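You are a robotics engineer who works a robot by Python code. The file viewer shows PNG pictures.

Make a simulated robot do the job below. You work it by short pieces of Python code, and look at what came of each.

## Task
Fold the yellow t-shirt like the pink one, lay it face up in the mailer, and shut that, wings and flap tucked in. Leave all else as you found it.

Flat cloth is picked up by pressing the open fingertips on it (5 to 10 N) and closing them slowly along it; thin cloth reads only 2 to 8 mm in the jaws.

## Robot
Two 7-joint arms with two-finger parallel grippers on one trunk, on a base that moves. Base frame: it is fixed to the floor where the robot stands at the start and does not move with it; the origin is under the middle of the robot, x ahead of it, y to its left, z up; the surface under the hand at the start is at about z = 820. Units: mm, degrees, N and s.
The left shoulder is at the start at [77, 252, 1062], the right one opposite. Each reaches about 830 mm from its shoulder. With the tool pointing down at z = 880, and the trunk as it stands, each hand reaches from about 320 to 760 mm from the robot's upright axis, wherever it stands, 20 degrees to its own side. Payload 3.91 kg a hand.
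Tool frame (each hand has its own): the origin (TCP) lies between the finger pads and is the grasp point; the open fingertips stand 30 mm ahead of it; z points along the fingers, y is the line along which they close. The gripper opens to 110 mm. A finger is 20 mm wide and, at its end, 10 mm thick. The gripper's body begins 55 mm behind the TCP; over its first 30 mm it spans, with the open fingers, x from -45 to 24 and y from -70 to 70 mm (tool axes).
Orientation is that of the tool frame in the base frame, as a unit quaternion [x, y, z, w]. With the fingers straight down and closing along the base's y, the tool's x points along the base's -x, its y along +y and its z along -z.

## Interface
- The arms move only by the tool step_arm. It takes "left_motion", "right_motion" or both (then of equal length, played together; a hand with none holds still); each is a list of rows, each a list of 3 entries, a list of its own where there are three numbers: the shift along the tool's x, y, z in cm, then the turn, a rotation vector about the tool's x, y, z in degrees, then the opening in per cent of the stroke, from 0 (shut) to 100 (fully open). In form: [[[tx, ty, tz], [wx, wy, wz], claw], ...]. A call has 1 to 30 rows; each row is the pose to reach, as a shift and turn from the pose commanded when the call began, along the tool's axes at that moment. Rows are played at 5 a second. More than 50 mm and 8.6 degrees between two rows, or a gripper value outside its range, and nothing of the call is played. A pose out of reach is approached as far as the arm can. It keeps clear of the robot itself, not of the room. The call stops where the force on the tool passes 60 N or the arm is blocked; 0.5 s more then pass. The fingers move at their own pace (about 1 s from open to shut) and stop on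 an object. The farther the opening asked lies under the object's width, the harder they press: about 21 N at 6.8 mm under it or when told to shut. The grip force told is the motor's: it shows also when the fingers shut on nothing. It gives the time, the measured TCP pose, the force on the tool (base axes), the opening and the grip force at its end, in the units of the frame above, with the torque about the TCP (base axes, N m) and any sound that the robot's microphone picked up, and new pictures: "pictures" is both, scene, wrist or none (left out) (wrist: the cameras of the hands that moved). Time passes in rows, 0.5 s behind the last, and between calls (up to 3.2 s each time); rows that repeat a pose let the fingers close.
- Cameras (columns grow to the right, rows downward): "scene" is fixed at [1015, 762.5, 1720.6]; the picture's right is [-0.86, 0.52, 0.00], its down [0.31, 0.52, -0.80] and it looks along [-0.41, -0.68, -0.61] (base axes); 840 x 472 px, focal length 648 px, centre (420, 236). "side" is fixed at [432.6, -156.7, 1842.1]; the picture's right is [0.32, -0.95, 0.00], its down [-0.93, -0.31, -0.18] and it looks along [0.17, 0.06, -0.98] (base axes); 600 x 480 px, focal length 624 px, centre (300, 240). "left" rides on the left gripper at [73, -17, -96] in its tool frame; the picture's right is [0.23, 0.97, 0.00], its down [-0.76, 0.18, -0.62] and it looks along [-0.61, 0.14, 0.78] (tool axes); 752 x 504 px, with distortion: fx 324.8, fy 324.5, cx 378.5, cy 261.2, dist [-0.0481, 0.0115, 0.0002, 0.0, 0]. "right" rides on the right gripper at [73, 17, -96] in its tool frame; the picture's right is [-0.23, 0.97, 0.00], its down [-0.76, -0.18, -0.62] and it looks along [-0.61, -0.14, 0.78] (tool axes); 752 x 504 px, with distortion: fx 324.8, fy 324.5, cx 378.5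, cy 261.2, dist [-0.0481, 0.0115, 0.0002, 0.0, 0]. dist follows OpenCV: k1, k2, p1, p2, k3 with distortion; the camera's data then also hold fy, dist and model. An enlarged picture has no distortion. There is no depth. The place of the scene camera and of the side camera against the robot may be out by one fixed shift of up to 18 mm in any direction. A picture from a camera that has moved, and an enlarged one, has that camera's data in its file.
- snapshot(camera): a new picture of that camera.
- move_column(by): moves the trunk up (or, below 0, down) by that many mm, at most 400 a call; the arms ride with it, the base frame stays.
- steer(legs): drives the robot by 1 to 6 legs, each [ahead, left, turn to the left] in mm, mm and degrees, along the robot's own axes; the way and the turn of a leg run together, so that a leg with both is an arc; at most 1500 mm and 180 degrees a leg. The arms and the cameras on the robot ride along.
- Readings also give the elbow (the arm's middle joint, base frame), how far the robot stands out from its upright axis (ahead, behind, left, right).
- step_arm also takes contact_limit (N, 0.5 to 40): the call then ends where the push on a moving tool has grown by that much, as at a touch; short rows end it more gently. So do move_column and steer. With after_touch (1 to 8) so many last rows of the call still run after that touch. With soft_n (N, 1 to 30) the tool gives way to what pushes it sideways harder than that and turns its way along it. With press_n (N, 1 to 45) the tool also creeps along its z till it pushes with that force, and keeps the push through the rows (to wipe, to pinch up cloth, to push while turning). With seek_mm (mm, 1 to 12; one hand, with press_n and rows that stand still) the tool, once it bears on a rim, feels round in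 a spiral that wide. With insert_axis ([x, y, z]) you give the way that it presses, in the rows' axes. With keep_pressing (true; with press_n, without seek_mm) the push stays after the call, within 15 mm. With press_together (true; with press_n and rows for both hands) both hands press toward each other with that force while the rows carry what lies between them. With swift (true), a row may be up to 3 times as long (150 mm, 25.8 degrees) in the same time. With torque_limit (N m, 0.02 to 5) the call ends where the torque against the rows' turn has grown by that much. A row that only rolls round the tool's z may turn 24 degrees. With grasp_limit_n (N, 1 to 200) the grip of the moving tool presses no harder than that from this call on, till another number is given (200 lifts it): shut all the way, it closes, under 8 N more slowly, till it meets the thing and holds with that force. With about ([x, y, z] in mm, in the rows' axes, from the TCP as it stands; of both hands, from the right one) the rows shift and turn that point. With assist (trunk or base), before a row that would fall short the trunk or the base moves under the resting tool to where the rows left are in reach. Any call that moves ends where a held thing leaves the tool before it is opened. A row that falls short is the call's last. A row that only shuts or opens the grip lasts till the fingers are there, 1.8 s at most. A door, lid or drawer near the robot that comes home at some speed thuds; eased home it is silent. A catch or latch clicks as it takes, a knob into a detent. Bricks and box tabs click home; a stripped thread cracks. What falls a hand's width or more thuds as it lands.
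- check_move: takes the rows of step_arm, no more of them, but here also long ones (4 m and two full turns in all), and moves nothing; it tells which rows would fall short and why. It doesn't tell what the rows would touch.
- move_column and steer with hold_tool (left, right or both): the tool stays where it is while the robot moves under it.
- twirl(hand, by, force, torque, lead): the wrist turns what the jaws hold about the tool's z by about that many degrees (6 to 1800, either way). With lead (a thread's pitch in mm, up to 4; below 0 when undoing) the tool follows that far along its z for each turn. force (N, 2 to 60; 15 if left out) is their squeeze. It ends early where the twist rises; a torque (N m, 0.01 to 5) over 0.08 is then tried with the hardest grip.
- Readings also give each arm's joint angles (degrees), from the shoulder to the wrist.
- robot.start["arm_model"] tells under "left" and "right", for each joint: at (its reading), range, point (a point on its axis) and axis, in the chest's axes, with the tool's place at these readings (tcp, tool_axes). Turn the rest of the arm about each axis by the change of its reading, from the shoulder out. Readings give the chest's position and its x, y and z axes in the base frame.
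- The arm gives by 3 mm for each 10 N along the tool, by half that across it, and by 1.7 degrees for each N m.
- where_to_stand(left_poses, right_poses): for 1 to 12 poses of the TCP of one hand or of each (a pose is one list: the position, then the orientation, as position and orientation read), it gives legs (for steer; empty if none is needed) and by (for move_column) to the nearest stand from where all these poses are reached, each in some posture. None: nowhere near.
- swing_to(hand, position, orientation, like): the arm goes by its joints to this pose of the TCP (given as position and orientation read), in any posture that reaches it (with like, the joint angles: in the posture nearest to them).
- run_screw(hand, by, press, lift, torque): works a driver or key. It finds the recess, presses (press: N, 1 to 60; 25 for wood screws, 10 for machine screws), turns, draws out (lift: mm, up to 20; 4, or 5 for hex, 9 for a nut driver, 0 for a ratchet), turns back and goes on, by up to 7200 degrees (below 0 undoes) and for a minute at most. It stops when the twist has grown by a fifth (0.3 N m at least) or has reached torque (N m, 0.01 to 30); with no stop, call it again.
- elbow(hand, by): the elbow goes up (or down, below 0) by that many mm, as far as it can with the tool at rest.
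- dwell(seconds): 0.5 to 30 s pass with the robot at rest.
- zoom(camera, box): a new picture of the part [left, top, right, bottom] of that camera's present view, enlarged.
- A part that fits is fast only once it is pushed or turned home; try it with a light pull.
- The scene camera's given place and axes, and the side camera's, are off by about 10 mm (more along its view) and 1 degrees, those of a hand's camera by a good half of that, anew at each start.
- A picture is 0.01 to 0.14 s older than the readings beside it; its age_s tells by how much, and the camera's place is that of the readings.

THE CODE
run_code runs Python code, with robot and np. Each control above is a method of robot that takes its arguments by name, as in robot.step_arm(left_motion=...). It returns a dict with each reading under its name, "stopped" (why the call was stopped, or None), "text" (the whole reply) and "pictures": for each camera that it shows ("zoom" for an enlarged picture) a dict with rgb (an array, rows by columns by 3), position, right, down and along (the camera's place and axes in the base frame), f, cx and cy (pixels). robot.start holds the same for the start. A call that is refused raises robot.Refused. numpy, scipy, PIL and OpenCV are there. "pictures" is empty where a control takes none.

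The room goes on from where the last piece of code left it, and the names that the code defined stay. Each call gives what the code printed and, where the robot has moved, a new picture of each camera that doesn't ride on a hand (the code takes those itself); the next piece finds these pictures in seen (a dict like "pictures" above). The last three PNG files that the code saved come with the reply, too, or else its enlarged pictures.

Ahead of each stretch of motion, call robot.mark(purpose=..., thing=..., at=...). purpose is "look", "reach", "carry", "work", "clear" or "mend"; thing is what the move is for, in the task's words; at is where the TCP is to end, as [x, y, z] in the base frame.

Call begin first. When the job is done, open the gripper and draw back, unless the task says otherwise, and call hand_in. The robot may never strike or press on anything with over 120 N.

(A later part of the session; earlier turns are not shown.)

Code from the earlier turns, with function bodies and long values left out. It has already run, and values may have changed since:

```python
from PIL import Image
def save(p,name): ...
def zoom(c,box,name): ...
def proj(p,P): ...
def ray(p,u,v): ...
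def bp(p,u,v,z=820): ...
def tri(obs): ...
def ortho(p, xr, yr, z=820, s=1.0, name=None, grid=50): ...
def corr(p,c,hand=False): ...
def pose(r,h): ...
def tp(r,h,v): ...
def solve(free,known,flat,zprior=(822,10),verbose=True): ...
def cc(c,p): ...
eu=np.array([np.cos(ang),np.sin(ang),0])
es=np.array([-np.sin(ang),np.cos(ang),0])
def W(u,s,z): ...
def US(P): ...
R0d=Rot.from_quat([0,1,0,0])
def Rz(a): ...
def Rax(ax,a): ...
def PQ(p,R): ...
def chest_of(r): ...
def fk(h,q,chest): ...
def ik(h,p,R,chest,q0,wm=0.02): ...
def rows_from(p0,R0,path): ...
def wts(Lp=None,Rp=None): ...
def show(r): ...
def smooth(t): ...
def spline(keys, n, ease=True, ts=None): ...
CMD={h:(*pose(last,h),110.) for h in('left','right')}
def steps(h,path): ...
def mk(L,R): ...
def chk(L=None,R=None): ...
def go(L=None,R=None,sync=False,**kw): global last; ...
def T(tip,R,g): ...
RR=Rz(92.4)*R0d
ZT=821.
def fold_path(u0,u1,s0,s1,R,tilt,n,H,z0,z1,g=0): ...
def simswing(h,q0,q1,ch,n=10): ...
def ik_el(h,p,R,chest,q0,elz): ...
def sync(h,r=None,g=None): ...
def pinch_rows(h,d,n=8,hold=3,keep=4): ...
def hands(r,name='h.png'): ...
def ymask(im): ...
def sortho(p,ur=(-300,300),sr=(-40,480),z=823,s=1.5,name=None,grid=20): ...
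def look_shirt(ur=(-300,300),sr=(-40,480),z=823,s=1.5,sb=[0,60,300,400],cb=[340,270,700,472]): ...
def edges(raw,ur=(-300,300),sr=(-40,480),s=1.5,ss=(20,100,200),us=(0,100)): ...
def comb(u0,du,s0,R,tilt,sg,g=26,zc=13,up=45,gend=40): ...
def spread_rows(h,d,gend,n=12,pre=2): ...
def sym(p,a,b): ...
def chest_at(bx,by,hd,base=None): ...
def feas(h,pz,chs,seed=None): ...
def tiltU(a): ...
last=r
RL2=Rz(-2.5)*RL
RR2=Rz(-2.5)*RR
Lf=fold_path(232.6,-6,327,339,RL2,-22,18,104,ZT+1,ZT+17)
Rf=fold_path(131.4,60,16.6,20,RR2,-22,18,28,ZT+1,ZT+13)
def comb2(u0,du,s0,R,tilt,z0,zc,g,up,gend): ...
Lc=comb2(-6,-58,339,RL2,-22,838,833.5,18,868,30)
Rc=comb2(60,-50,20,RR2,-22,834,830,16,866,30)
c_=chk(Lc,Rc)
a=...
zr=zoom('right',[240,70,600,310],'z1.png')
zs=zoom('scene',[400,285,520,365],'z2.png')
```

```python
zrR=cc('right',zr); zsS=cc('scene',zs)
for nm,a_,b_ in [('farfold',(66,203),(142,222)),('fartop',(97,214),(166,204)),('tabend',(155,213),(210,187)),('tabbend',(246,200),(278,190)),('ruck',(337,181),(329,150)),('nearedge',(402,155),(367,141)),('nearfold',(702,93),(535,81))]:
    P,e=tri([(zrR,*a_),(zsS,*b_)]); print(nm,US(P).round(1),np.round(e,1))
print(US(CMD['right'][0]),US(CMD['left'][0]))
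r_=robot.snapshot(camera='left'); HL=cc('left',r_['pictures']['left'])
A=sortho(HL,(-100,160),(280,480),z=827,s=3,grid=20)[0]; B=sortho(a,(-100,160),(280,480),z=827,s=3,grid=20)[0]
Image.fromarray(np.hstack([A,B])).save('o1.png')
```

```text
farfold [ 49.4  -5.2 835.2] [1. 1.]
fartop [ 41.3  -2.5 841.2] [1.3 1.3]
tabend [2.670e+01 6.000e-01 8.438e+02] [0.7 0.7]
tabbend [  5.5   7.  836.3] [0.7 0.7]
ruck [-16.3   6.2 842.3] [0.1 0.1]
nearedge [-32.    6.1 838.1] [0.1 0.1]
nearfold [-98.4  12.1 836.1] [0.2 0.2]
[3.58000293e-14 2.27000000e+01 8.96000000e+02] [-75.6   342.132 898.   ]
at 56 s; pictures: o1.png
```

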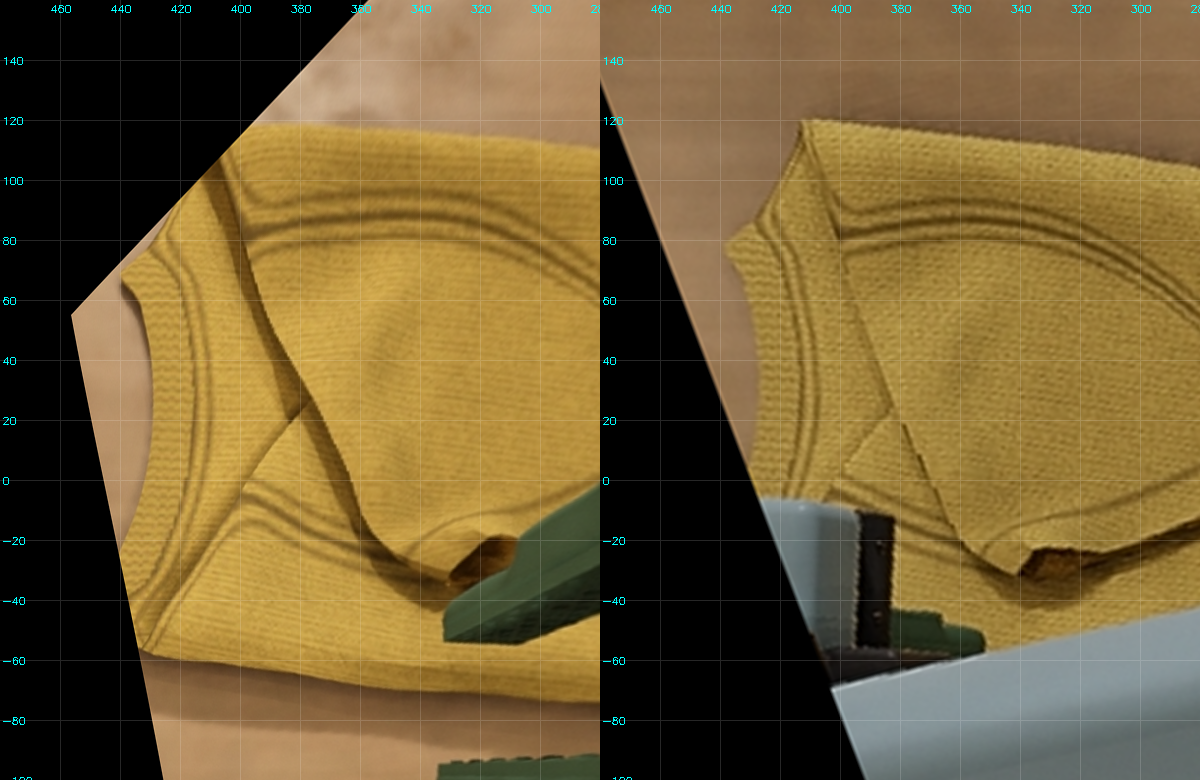

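```python
RR3=Rz(-6)*RR; d3=Rz(-6).apply(eu)
robot.mark(purpose='mend',thing='yellow t-shirt: pull the ruck out of the hem',at=[float(x) for x in W(5,26,856)])
Rp=spline([CMD['right'],T(W(-7,26,858),RR3,85),T(W(-7,27,844),RR3,85),T(W(-7,27,830),RR3,85)],7,ts=[0,4,5.5,7])
r=go(None,Rp)
r=go(None,[CMD['right']]*5,press_n=4,sync=True)
sync('right')
r=go(None,spread_rows('right',d3,109,n=6,pre=0),press_n=4,sync=True,pictures='wrist'); hands(r); sync('right')
a,b,ra,rb=look_shirt(ur=(-140,200),s=1.5); edges(ra,ur=(-140,200),ss=(10,60,120,180,230,280,328),us=(80,))
```

```text
left [427.1 317.9 897.3] [ 0.708  0.707 -0.003 -0.001] F [0.9, 0.9, 1.3] T [0.02, 0.01, -0.04] w 29.8 g 0.1 q [ 94.  56. -84. 135.  74. -90. -15.] el [ 318.  605. 1092.]
right [511.    6.3 858.8] [-0.685  0.729  0.001 -0.001] F [-0.3, 0.7, 0.0] T [0.01, 0.02, -0.03] w 84.5 g 0.1 q [ 99.  32. -94. 115.  74. -85.   1.] el [ 471. -297. 1088.]
t 58.0 stopped None base [99.2, 81.0, 3.8] chest [137.3, 82.2, 1171.9] [0.9109, 0.0627, -0.4078] trunk [-425.0, 89.0] out [464.0, 280.0, 577.0, 465.0]
  | right joints allow a turn about the tool's z of: [180.0, -170.0]
  err right [ 0.5  0.9 -1.2] 0.2
left [426.9 317.9 897.3] [ 0.708  0.707 -0.003 -0.001] F [-0.1, -0.1, 0.3] T [-0.02, -0.05, -0.02] w 29.8 g 0.1 q [ 94.  56. -84. 135.  74. -90. -15.] el [ 318.  605. 1092.]
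right [510.3   5.9 854.4] [-0.685  0.729  0.001 -0.001] F [0.4, -0.3, 3.3] T [-0.01, -0.04, 0.0] w 84.7 g 0.8 q [ 99.  32. -94. 114.  73. -84.   1.] el [ 470. -300. 1082.]
t 59.1 stopped None base [99.2, 81.0, 3.8] chest [137.0, 82.1, 1172.0] [0.9111, 0.0627, -0.4073] trunk [-425.0, 89.0] out [464.0, 280.0, 577.0, 464.0]
  | right joints allow a turn about the tool's z of: [180.0, -170.0]
  err right [-0.2  0.5 -5.6] 0.2
left [426.8 317.9 897.3] [ 0.708  0.707 -0.003 -0.001] F [-0.3, -0.1, -0.9] T [0.0, -0.02, -0.01] w 29.8 g 0.0 q [ 94.  56. -84. 135.  74. -90. -15.] el [ 318.  605. 1092.]
right [521.1   4.9 854.9] [-0.685  0.729  0.002  0.001] F [-1.8, 0.2, 3.2] T [-0.01, 0.0, 0.05] w 108.7 g 0.0 q [ 99.  32. -94. 112.  74. -84.  -1.] el [ 470. -300. 1082.]
t 60.6 stopped None base [99.2, 81.0, 3.8] chest [136.9, 82.2, 1172.0] [0.9111, 0.0627, -0.4073] trunk [-425.0, 89.0] out [486.0, 280.0, 577.0, 464.0]
  | right joints allow a turn about the tool's z of: [190.0, -170.0]
  err right [-1.2 -0.2  1.5] 0.3
 s 60 u -95.0 -62.3; s 120 u -88.3 91.0; s 180 u -82.3 95.7; s 230 u -33.7 99.7; s 280 u -39.7 105.0; s 328 u -49.7 111.0; u 80 s 107.7 439.0;
at 61 s; pictures: scene, side, h.png, o1.png
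```

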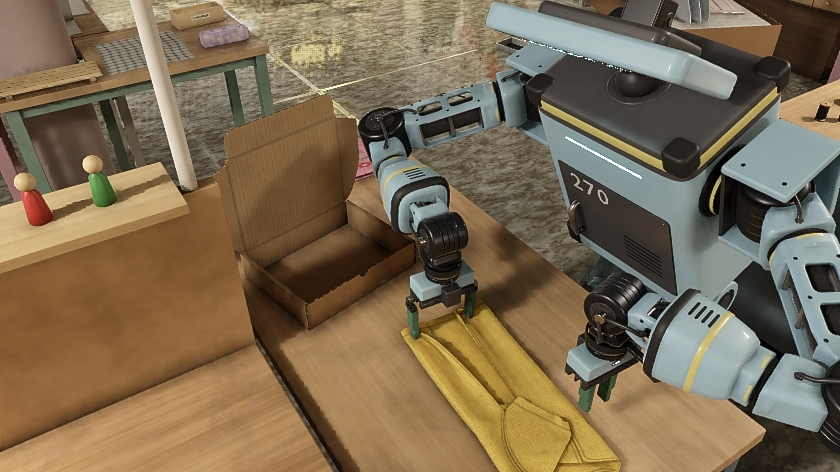

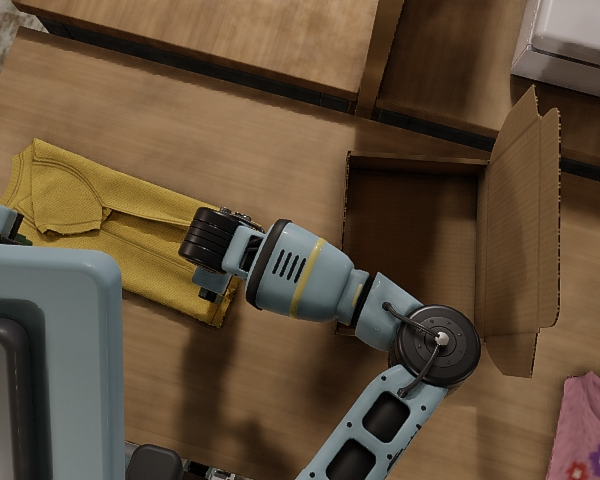

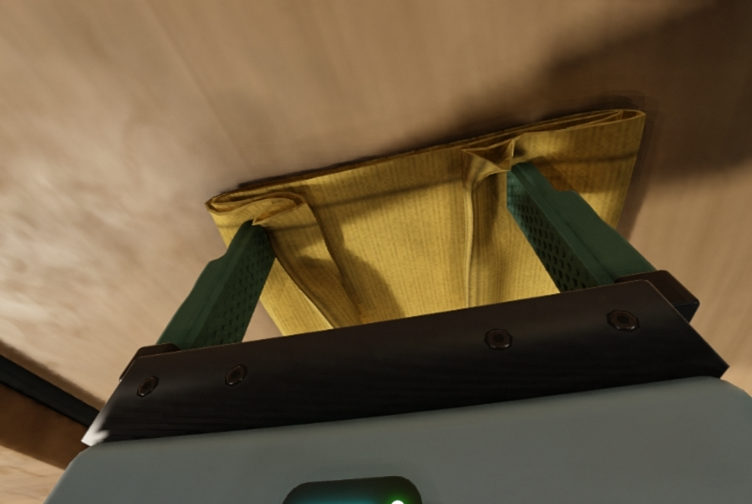

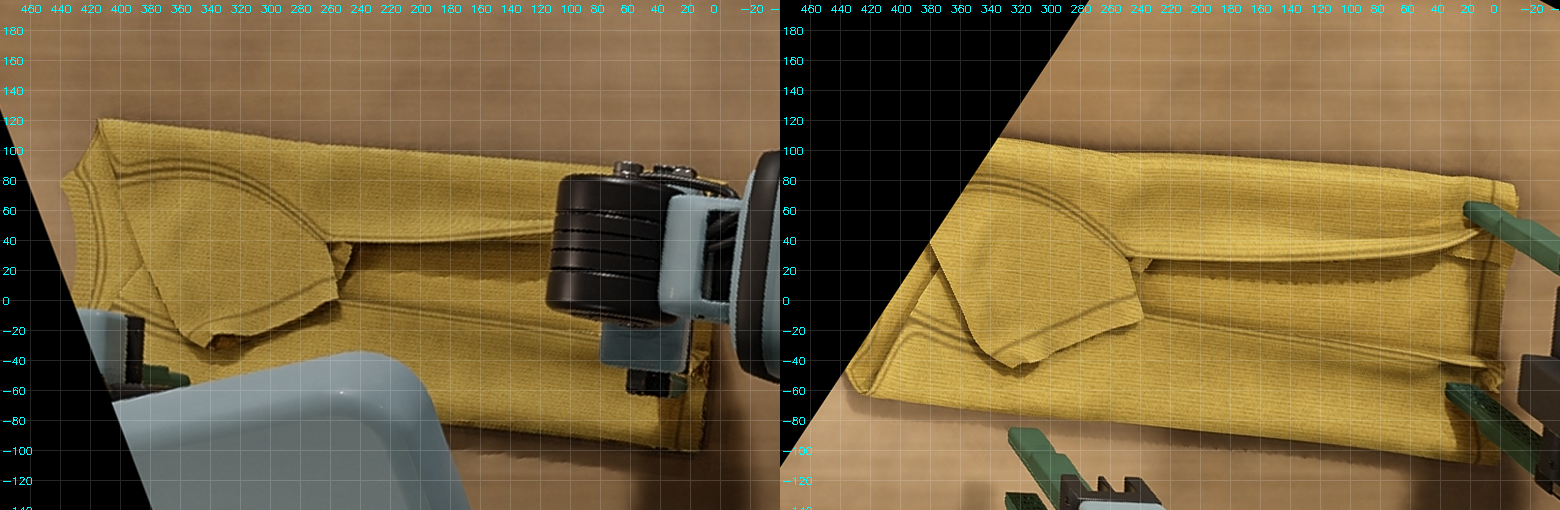

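```python
O=W(-9,5,0); ang=np.radians(-3.1)
eu=np.array([np.cos(ang),np.sin(ang),0]); es=np.array([-np.sin(ang),np.cos(ang),0])
print(O,US(CMD['right'][0]),US(CMD['left'][0]))
def Rh(h,tu=0,ts=None):
    # closing along s; ts: lean about s (wrist outward), tu>0: wrist toward -s
    if h=='left': return Rax(eu,tu)*Rax(es,4 if ts is None else ts)*Rz(-183.1)*R0d
    return Rax(eu,tu)*Rax(es,-18 if ts is None else ts)*Rz(-3.1)*R0d
print(Rh('right').apply([0,0,1]),Rh('left').apply([0,0,1]))
def half_path(h,u,s0,drag,s1,tus,zend,n1=4,n2=24,H=178,pw=1.35):
    out=[]
    for i in range(1,n1+1):
        t=smooth(i/n1)*0.6+0.4*i/n1
        out.append(T(W(u,s0-drag*t,826+16*i/n1),Rh(h,tus[0]*t),0))
    a=s0-drag; c=(a+s1)/2; Rr=(s1-a)/2
    for i in range(1,n2+1):
        t=i/n2; t=0.6*t+0.4*smooth(t); x=2*t-1
        z=(1-abs(x)**pw)**(1/pw) if abs(x)<1 else 0
        z=0.5*z+0.5*(1-x*x)
        out.append(T(W(u,c+Rr*x,842+(zend-842)*t+(H-16)*z),Rh(h,tus[0]+(tus[1]-tus[0])*smooth(t)),0))
    return out
pr=US(CMD['right'][0])
Rp=spline([CMD['right'],T(W(pr[0],pr[1],848),CMD['right'][1],109),T(W(-40,24,868),Rz(45)*R0d,75),T(W(-66,26,848),Rh('right'),40)],20,ts=[0,1.2,5,10])
Lp=spline([CMD['left'],T(W(30,190,885),Rz(-135)*R0d,35),T(W(66,26,848),Rh('left'),40)],20)
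print(steps('left',Lp),steps('right',Rp))
chk(Lp+[T(W(66,26,824),Rh('left'),40)],Rp+[T(W(-66,26,824),Rh('right'),40)])
Lh=half_path('left',66,44,80,305,(-15,15),850); Rh_=half_path('right',-66,44,80,305,(-10,5),850)
chk([Lp[9],Lp[-1]]+Lh,[Rp[9],Rp[-1]]+Rh_)
```

```text
[509.39851626 -16.68126673   0.        ] [ 10.51582232  22.18652382 853.94096798] [-98.60605705 329.19658403 898.        ]
[ 0.3085648  -0.01671127 -0.95105652] [-0.0696544   0.00377235 -0.99756405]
(np.float64(22.50801106461196), np.float64(5.8106167947613985)) (np.float64(11.147767438429362), np.float64(6.801520369404606))
CHK every row is in reach
CHK every row is in reach
at 61 s; pictures: scene, side
```

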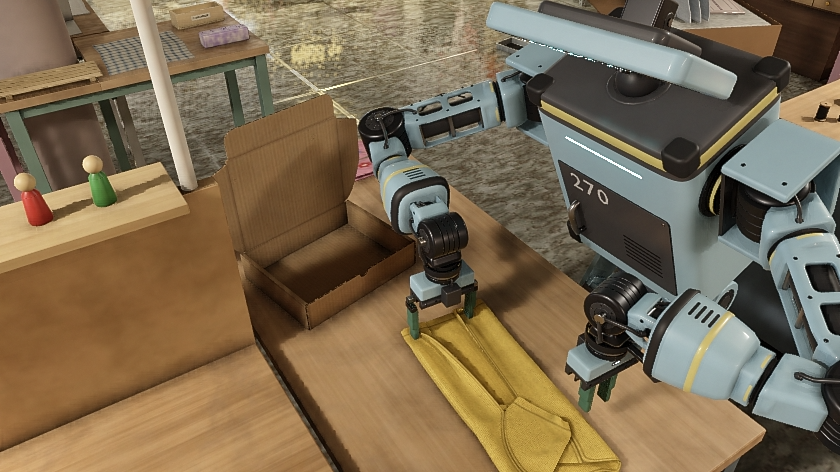

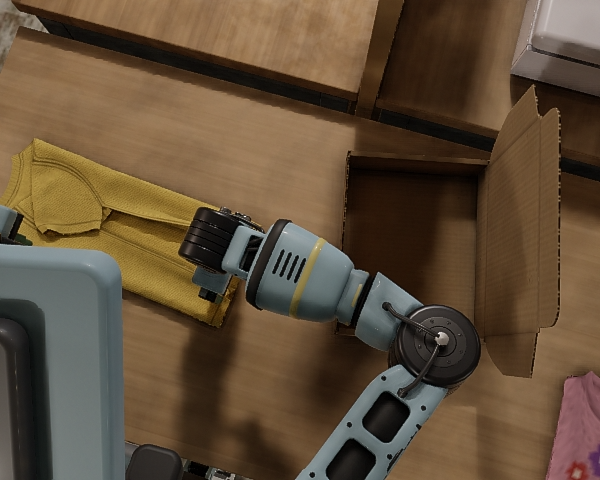

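```python
def Rh(h,tu=0,ts=None):
    if h=='left': return Rax(eu,tu)*Rax(es,3 if ts is None else ts)*Rz(-183.1)*R0d
    return Rax(eu,tu)*Rax(es,-12 if ts is None else ts)*Rz(-3.1)*R0d
Rp=spline([CMD['right'],T(W(pr[0],pr[1],848),CMD['right'][1],109),T(W(-40,24,868),Rz(45)*R0d,75),T(W(-66,26,848),Rh('right'),40)],18,ts=[0,1.2,5,10])
Lp=spline([CMD['left'],T(W(30,190,885),Rz(-135)*R0d,35),T(W(66,26,848),Rh('left'),40)],18)
print(steps('left',Lp),steps('right',Rp))
chk(Lp+[T(W(66,26,824),Rh('left'),40)],Rp+[T(W(-66,26,824),Rh('right'),40)])
for drag,tl,tr in[(0,(0,0),(0,15)),(40,(0,10),(0,8)),(60,(-5,15),(-5,0)),(70,(-8,10),(-8,-3))]:
    Lh=half_path('left',66,44,drag,385-drag,tl,850); Rh_=half_path('right',-66,44,drag,385-drag,tr,850)
    print(drag); chk([Lp[9],Lp[-1]]+Lh,[Rp[9],Rp[-1]]+Rh_)
ch=chest_of(last); q=np.array(last['right_joint angles'])
for pz in [Rp[-1]]+Rh_[:10:2]:
    q,e=ik_el('right',pz[0],pz[1],ch,q,1095); el=fk('right',q,ch)[2][3]; print(el.round(),round(np.linalg.norm(el[:2]-[478,-420])),round(e,1))
```

```text
(np.float64(25.018365856284593), np.float64(6.448476918644213)) (np.float64(12.341889635382604), np.float64(7.5536923758063805))
CHK every row is in reach
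0
CHK right hand would fall short: row 27, 28, 29, 30 (row 27: the arm would meet the robot's body; short by 7.0 mm and 0.0 degrees; no clear posture reaches the last pose from here; it does with the base 71.0 mm ahead and 71.0 to the left; with assist the robot looks for a place from which the rows are in reach)
40
CHK right hand would fall short: row 29, 30 (row 29: the arm would meet the robot's body; short by 20.0 mm and 0.0 degrees; no clear posture reaches the last pose from here; it does with the base 71.0 mm ahead and 71.0 to the left; it does with the tool turned by [22.0, 19.0, 7.0] degrees about the base axes; with assist the robot looks for a place from which the rows are in reach)
60
CHK right hand would fall short: row 28, 29, 30 (row 28: the arm would meet the robot's body; short by 21.0 mm and 0.0 degrees; no clear posture reaches the last pose from here; it does with the base 71.0 mm ahead and 71.0 to the left; it does with the tool turned by [22.0, 20.0, 4.0] degrees about the base axes; with assist the robot looks for a place from which the rows are in reach)
70
CHK right hand would fall short: row 28, 29, 30 (row 28: the arm would meet the robot's body; short by 21.0 mm and 0.0 degrees; no clear posture reaches the last pose from here; it does with the base 71.0 mm ahead and 71.0 to the left; it does with the tool turned by [22.0, 20.0, 3.0] degrees about the base axes; with assist the robot looks for a place from which the rows are in reach)
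[ 479. -281. 1095.] 139 0.0
[ 484. -267. 1095.] 153 0.0
[ 474. -295. 1095.] 125 0.0
[ 473. -296. 1095.] 124 0.0
[ 482. -273. 1095.] 147 0.0
[ 491. -241. 1095.] 179 0.0
at 61 s; pictures: scene, side
```

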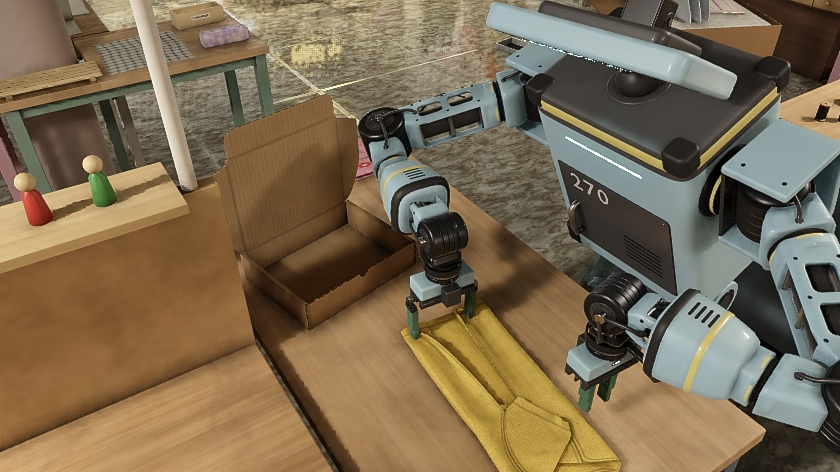

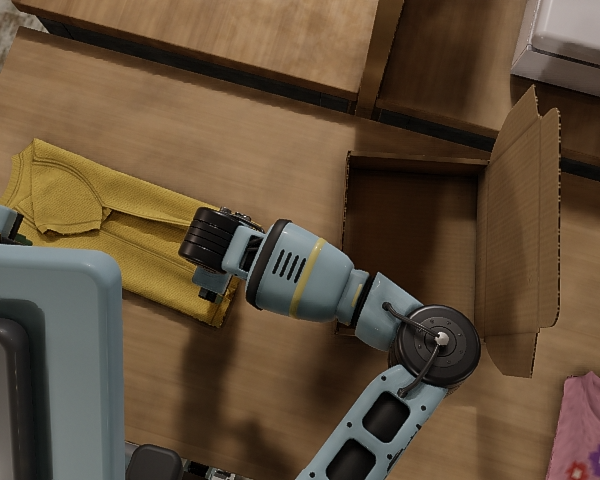

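```python
Lh=half_path('left',66,44,90,295,(-12,12),850); Rh_=half_path('right',-66,44,90,295,(-10,3),850)
c_=chk([Lp[9],Lp[-1]]+Lh,[Rp[9],Rp[-1]]+Rh_)
if 'every row' in c_['text']:
    robot.mark(purpose='reach',thing='yellow t-shirt, both hem corners',at=[float(x) for x in W(-66,26,854)])
    r=go(Lp,Rp,pictures='wrist'); hands(r)
    A=sortho(cc('left',r['pictures']['left']),(-110,110),(-60,120),z=828,s=3.5,grid=10)[0]
    B=sortho(cc('right',r['pictures']['right']),(-110,110),(-60,120),z=828,s=3.5,grid=10)[0]
    Image.fromarray(np.hstack([A,B])).save('o1.png')
```

```text
CHK every row is in reach
left [576.1   7.2 877.7] [ 0.999 -0.026 -0.027  0.002] F [0.4, 0.5, -0.1] T [0.0, 0.01, -0.02] w 39.0 g 0.0 q [ 101.   -7.  -90.   68.   80.  -88. -112.] el [ 460.  286. 1090.]
right [441.2  12.8 876.7] [ 0.028  0.994 -0.006  0.103] F [-0.6, 0.6, -0.5] T [-0.01, -0.04, -0.01] w 39.7 g 0.1 q [ 91.  30. -90. 133.  57. -99. 108.] el [ 463. -286. 1046.]
t 64.8 stopped None base [99.2, 81.0, 3.8] chest [137.3, 82.4, 1173.3] [0.9114, 0.0627, -0.4067] trunk [-425.0, 89.0] out [580.0, 280.0, 313.0, 449.0]
  | left joints allow a turn about the tool's z of: [60.0, -290.0] / right joints allow a turn about the tool's z of: [70.0, -310.0]
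  err left [-2.2  1.6 -0.3] 0.3
  err right [ 2.5 -0.4 -0.6] 0.4
at 65 s; pictures: scene, side, h.png, o1.png
```

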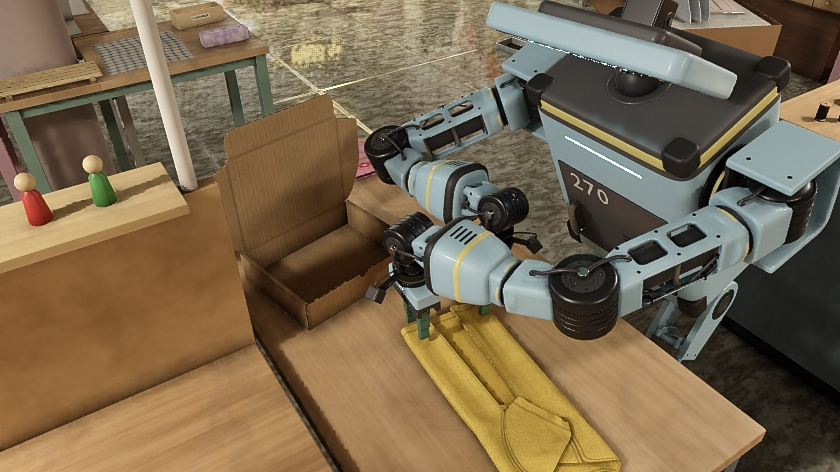

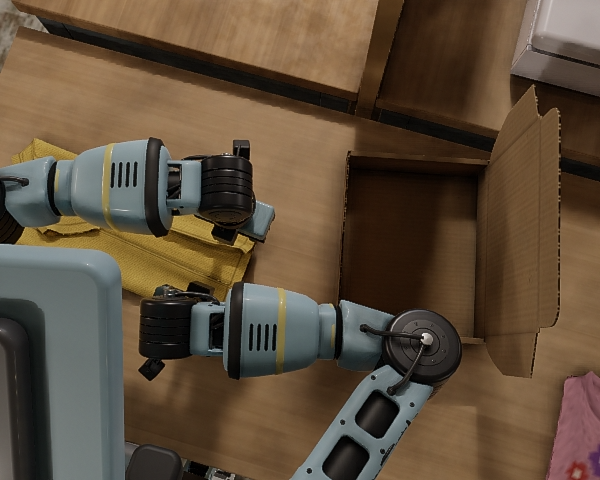

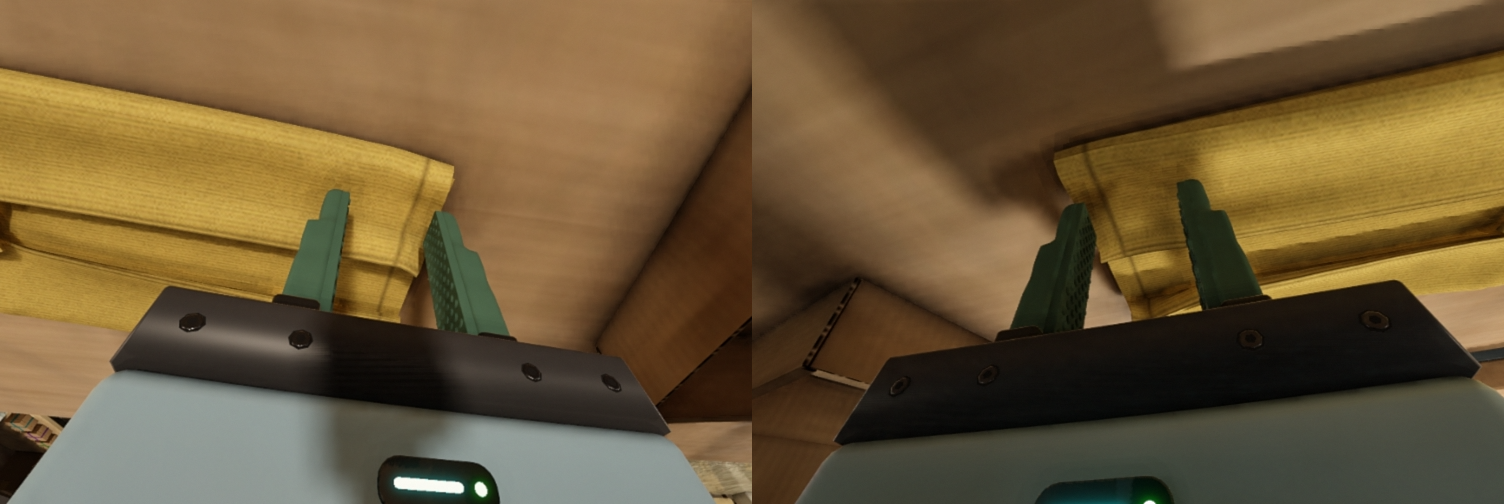

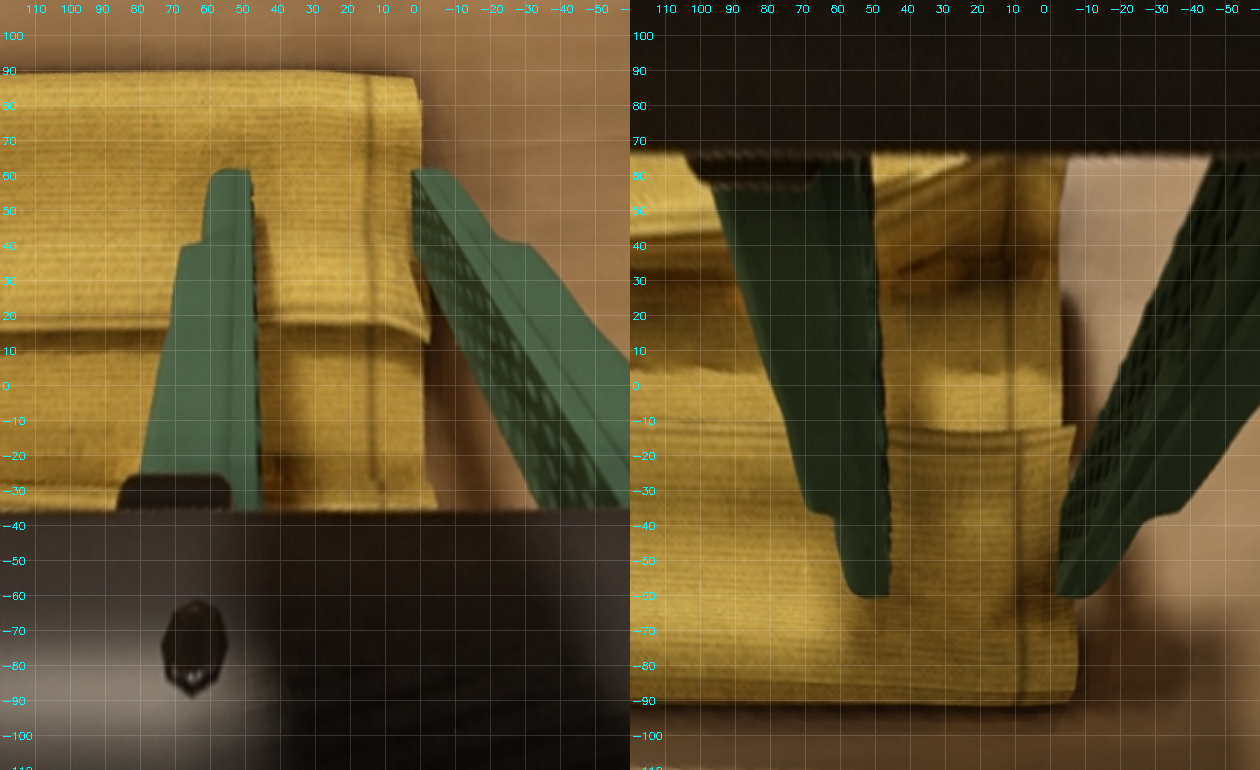

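```python
Lp=spline([CMD['left'],T(W(69,24,830),Rh('left'),40)],3,ease=False); Rp=spline([CMD['right'],T(W(-68,23,832),Rh('right'),40)],3,ease=False)
r=go(Lp,Rp)
robot.mark(purpose='work',thing='yellow t-shirt: pinch both hem corners',at=[float(x) for x in W(-66,40,855)])
r=go([CMD['left']]*5,[CMD['right']]*5,press_n=7,sync=True)
sync('left');sync('right')
r=go(pinch_rows('left',es,n=8,hold=2,keep=7),pinch_rows('right',es,n=8,hold=2,keep=7),press_n=7,sync=True,pictures='wrist')
sync('left');sync('right'); hands(r)
a,b,ra,rb=look_shirt(ur=(-140,140),s=1.5); edges(ra,ur=(-140,140),ss=(120,180,230,280,328,400),us=(-40,0,42,80))
def tip(h,r=None): return US(tp(r or last,h,[0,0,30]))
print(tip('left'),tip('right'))
```

```text
left [580.6   4.7 858.4] [ 0.999 -0.025 -0.027  0.002] F [0.3, 0.1, 0.6] T [0.0, -0.02, 0.0] w 39.0 g 0.1 q [  99.   -8.  -90.   65.   79.  -86. -114.] el [ 456.  282. 1080.]
right [437.2   9.2 862. ] [ 0.028  0.994 -0.006  0.103] F [0.2, 0.1, 0.3] T [0.02, 0.0, -0.01] w 39.7 g 0.1 q [ 90.  30. -92. 133.  54. -98. 108.] el [ 457. -294. 1039.]
t 65.8 stopped None base [99.2, 81.0, 3.8] chest [137.3, 82.2, 1173.3] [0.9114, 0.0627, -0.4067] trunk [-425.0, 89.0] out [583.0, 280.0, 314.0, 454.0]
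  | left joints allow a turn about the tool's z of: [50.0, -290.0] / right joints allow a turn about the tool's z of: [80.0, -320.0]
  err left [-0.6  1.2 -1.6] 0.4
  err right [ 0.7 -1.1  0.7] 0.4
left [579.6   4.6 855.2] [ 0.999 -0.026 -0.026  0.001] F [-0.3, 1.5, 7.9] T [0.0, -0.02, 0.01] w 38.9 g 0.5 q [  99.   -8.  -90.   65.   78.  -86. -114.] el [ 456.  281. 1078.]
right [438.   10.5 855.8] [ 0.026  0.994 -0.006  0.103] F [-0.1, -0.3, 5.6] T [-0.09, 0.0, -0.02] w 39.7 g 0.2 q [ 89.  30. -92. 132.  53. -98. 107.] el [ 455. -291. 1035.]
t 67.0 stopped None base [99.2, 81.0, 3.8] chest [137.1, 82.2, 1173.7] [0.9118, 0.0627, -0.4059] trunk [-425.0, 89.0] out [582.0, 280.0, 314.0, 454.0]
  | left joints allow a turn about the tool's z of: [50.0, -300.0] / right joints allow a turn about the tool's z of: [80.0, -310.0]
  err left [-1.6  1.1 -4.8] 0.2
  err right [ 1.5  0.2 -5.5] 0.4
left [580.1  18.2 855.2] [ 0.999 -0.028 -0.027  0.003] F [-1.7, -0.4, 9.0] T [0.0, 0.03, 0.0] w 8.1 g 10.7 q [  98.   -5.  -90.   68.   78.  -86. -114.] el [ 459.  297. 1077.]
right [439.7  23.7 855.8] [ 0.026  0.994 -0.005  0.102] F [0.9, -1.5, 6.9] T [-0.08, -0.04, 0.01] w 8.0 g 9.2 q [ 89.  27. -92. 130.  53. -98. 108.] el [ 458. -275. 1033.]
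t 74.2 stopped None base [99.2, 81.0, 3.8] chest [137.1, 82.0, 1173.6] [0.9117, 0.0627, -0.406] trunk [-425.0, 89.0] out [584.0, 280.0, 312.0, 437.0]
  | left joints allow a turn about the tool's z of: [50.0, -300.0] / right joints allow a turn about the tool's z of: [80.0, -320.0]
  err left [-0.3 -2.9  2.4] 0.3
  err right [ 0.5 -3.2  1.6] 0.2
 s 120 u -59.0 63.7; s 180 u -75.7 6.3; s 230 u -47.7 -2.3; s 280 u -61.0 -14.3; s 328 u -77.0 -38.3; s 400 u 59.7 89.0; u -40 s 85.7 331.0; u 0 s 32.3 248.3; u 42 s 33.0 437.7; u 80 s 347.0 419.7;
[ 67.09714356  38.43151442 825.24430113] [-65.68373749  36.42475643 826.42627797]
at 74 s; pictures: scene, side, h.png, o1.png
```

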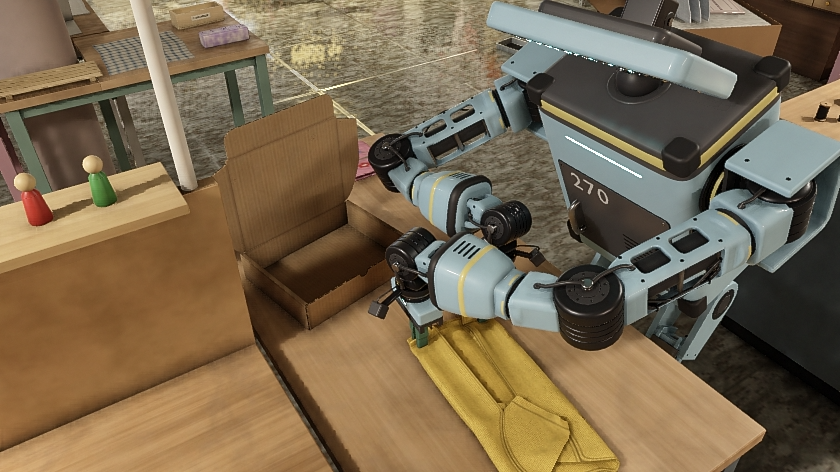

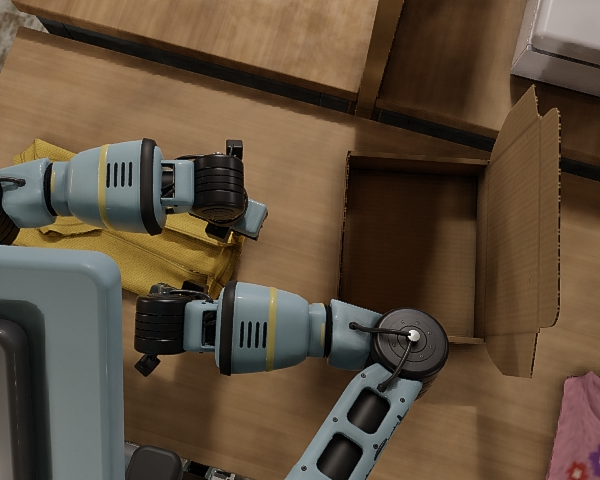

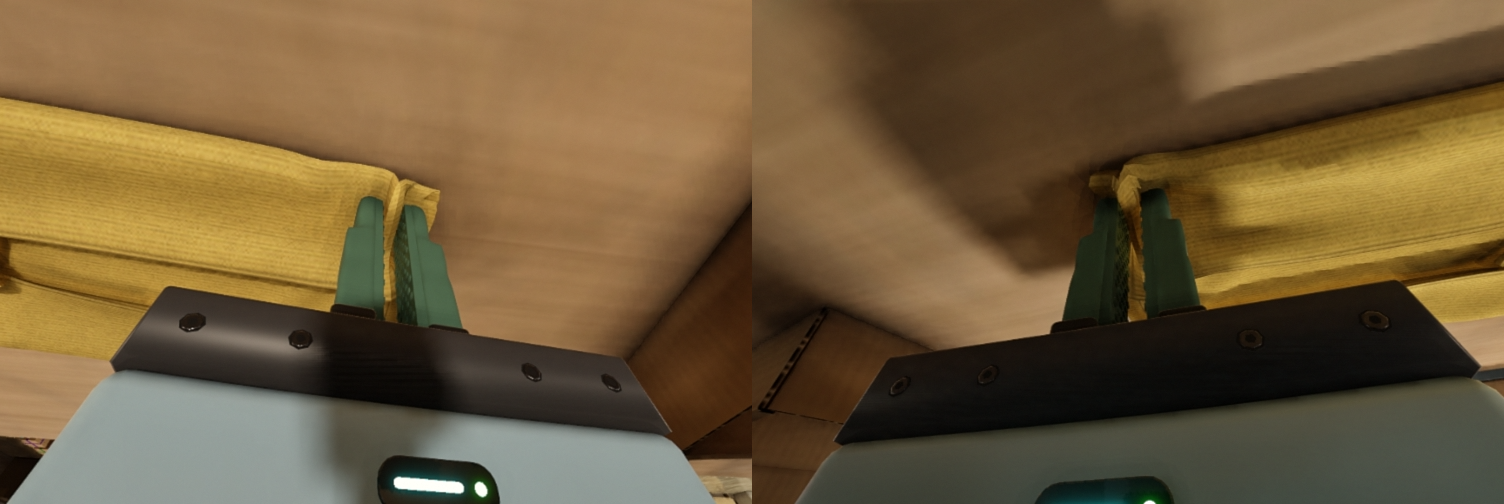

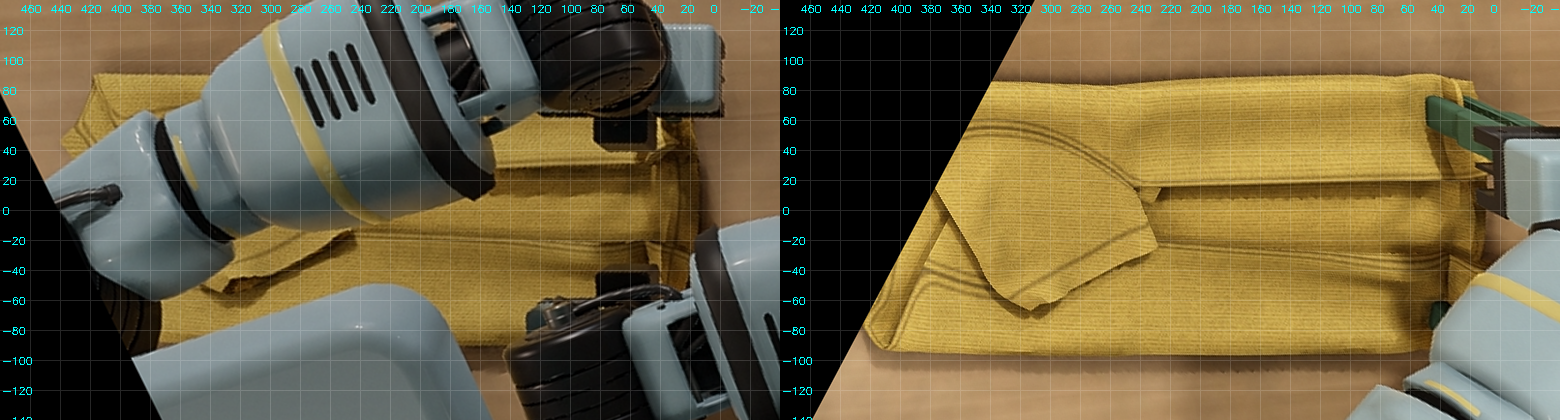

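```python
Lh=half_path('left',67,38.4,90,290,(-12,10),848,n1=6,n2=24); Rh_=half_path('right',-66,36.4,90,290,(-10,3),849,n1=6,n2=24)
print(steps('left',Lh),steps('right',Rh_))
print([tuple(US(p+R_.apply([0,0,30]))[1:].round()) for p,R_,g in Lh][::2])
c_=chk(Lh,Rh_)
if 'every row' in c_['text']:
    robot.mark(purpose='work',thing='yellow t-shirt: fold it in half, hem onto shoulders',at=[float(x) for x in Rh_[-1][0]])
    r=go(Lh,Rh_,pictures='wrist'); hands(r)
    a,b,ra,rb=look_shirt(ur=(-140,140),sr=(40,400),z=828,s=2); print(tip('left'),tip('right'))
```

```text
(np.float64(22.24983084981399), np.float64(2.533333333333334)) (np.float64(22.298621024094004), np.float64(2.1111111111111125))
[(np.float64(28.0), np.float64(829.0)), (np.float64(-7.0), np.float64(834.0)), (np.float64(-42.0), np.float64(839.0)), (np.float64(-42.0), np.float64(862.0)), (np.float64(-20.0), np.float64(898.0)), (np.float64(6.0), np.float64(932.0)), (np.float64(36.0), np.float64(962.0)), (np.float64(68.0), np.float64(987.0)), (np.float64(102.0), np.float64(1003.0)), (np.float64(136.0), np.float64(1004.0)), (np.float64(170.0), np.float64(989.0)), (np.float64(202.0), np.float64(965.0)), (np.float64(232.0), np.float64(936.0)), (np.float64(259.0), np.float64(903.0)), (np.float64(281.0), np.float64(868.0))]
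CHK every row is in reach
left [593.2 265.9 877.2] [ 0.995 -0.024 -0.024 -0.09 ] F [-0.5, -0.1, 0.3] T [-0.02, -0.01, -0.04] w 7.7 g 9.1 q [ 104.   28.  -93.   93.   78.  -93. -121.] el [ 432.  482. 1105.]
right [453.4 277.6 877.9] [0.032 0.994 0.021 0.105] F [0.3, -0.2, -0.1] T [-0.02, 0.0, -0.01] w 7.8 g 8.2 q [ 106.  -16. -101.   86.   70.  -83.  112.] el [ 471.  -28. 1115.]
t 80.7 stopped None base [99.2, 81.0, 3.8] chest [137.6, 82.4, 1173.9] [0.9115, 0.0627, -0.4064] trunk [-425.0, 89.0] out [611.0, 280.0, 447.0, 320.0]
  | left joints allow a turn about the tool's z of: [50.0, -300.0] / right joints allow a turn about the tool's z of: [80.0, -60.0]
  err left [-0.1  1.9 -0.3] 0.3
  err right [ 0.5  2.3 -0.4] 0.4
[ 66.80231455 292.03266917 847.72093664] [-65.59776306 292.21170718 848.58759832]
at 81 s; pictures: scene, side, h.png, o1.png
```

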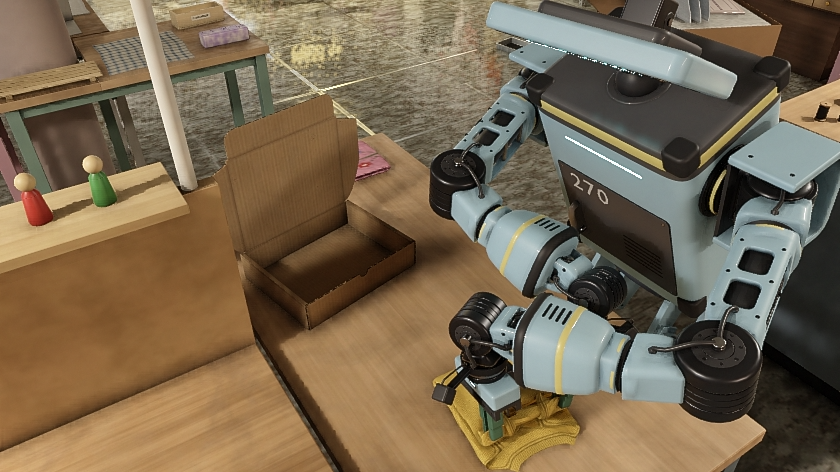

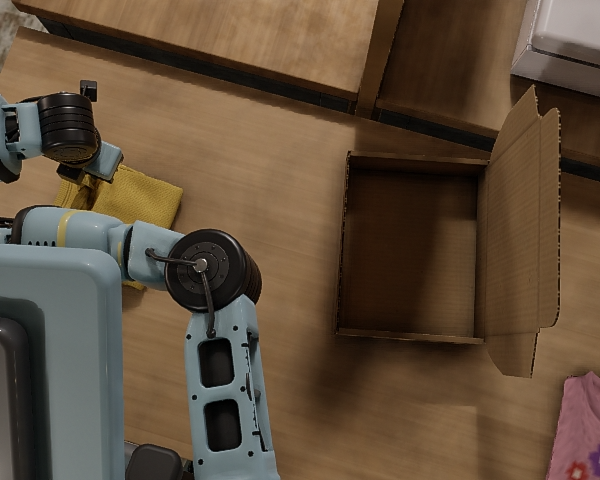

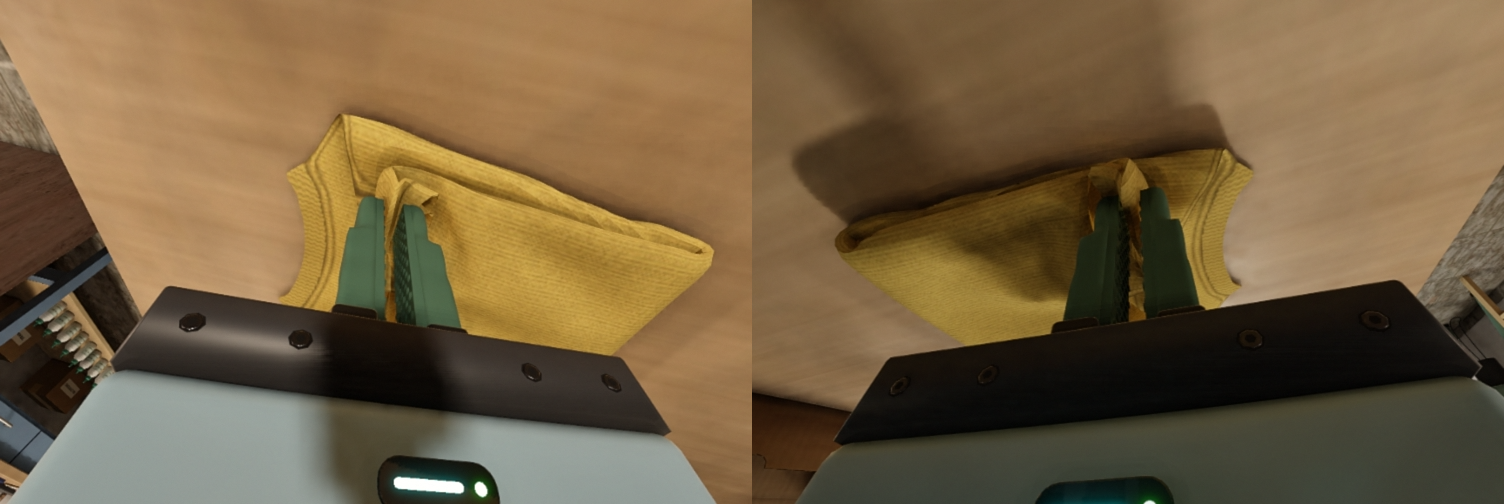

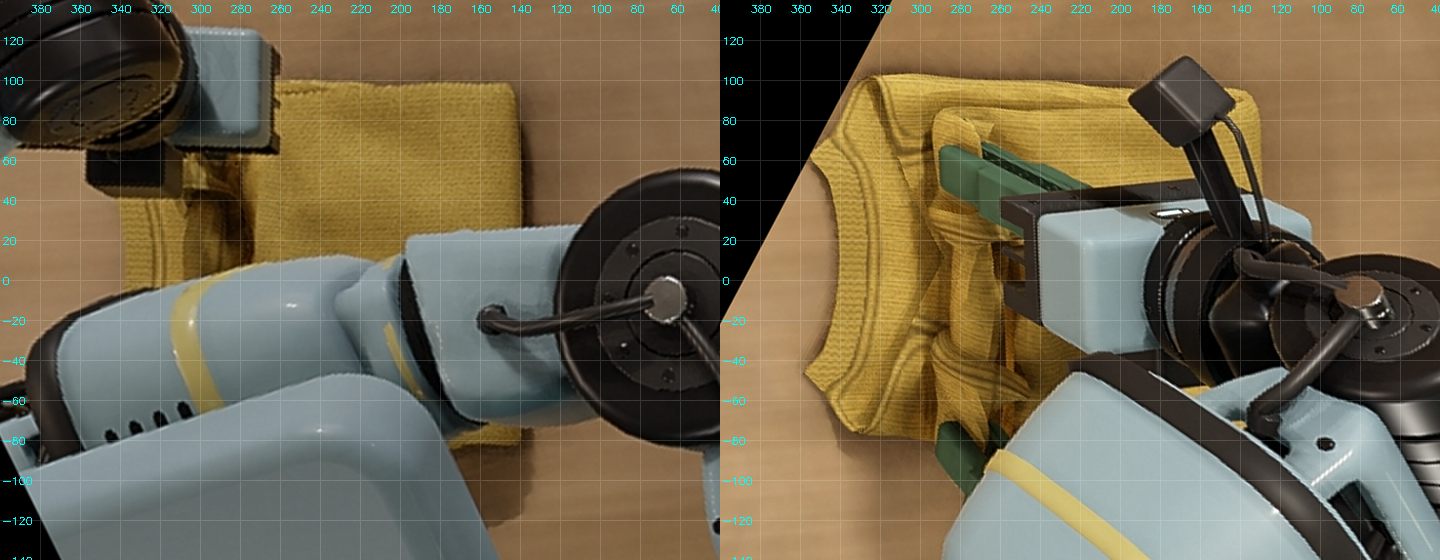

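```python
def rel(h,u0,tu0,tu1):
    ks=[(4,290,848,0,0),(9,289,847,0,0),(11,289,846,0,0),(11,290,846,0,16),(11,293,846,0.1,26),(11,302,847,0.35,28),(11,313,849,0.6,28),(11,322,856,0.85,28),(11,326,870,1,32),(11,322,886,1,40)]
    return [T(W(u0+du,s,z),Rh(h,tu0+(tu1-tu0)*a),g) for du,s,z,a,g in ks]
Lr=rel('left',67,10,10); Rr=rel('right',-66,3,13)
print(steps('left',Lr),steps('right',Rr))
c_=chk(Lr,Rr)
if 'every row' in c_['text']:
    robot.mark(purpose='clear',thing='yellow t-shirt: square the hem and let it go',at=[float(x) for x in Rr[-1][0]])
    r=go(Lr,Rr,pictures='wrist'); hands(r)
    a,b,ra,rb=look_shirt(ur=(-140,140),sr=(40,400),z=828,s=2)
```

```text
(np.float64(16.492422502470635), np.float64(0.0)) (np.float64(16.492422502470635), np.float64(2.5000000000000018))
CHK every row is in reach
left [606.4 297.6 914.4] [ 0.995 -0.025 -0.026 -0.089] F [0.3, -0.4, 0.9] T [-0.02, 0.0, 0.01] w 40.1 g 0.1 q [ 108.   32.  -92.   92.   81.  -95. -126.] el [ 423.  502. 1131.]
right [465.9 303.2 913.4] [0.04  0.987 0.111 0.108] F [-0.1, 0.7, -0.3] T [0.03, -0.01, -0.01] w 40.2 g 0.1 q [107. -14. -96.  87.  67. -77. 113.] el [ 478.  -39. 1125.]
t 83.2 stopped None base [99.2, 81.0, 3.8] chest [136.6, 82.7, 1173.7] [0.9121, 0.0628, -0.4051] trunk [-425.0, 89.0] out [627.0, 280.0, 468.0, 318.0]
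  | left joints allow a turn about the tool's z of: [40.0, -300.0] / right joints allow a turn about the tool's z of: [70.0, -110.0]
  err left [ 0.4  2.3 -1.1] 0.3
  err right [ 0.6  1.6 -1.2] 0.3
at 83 s; pictures: scene, side, h.png, o1.png
```

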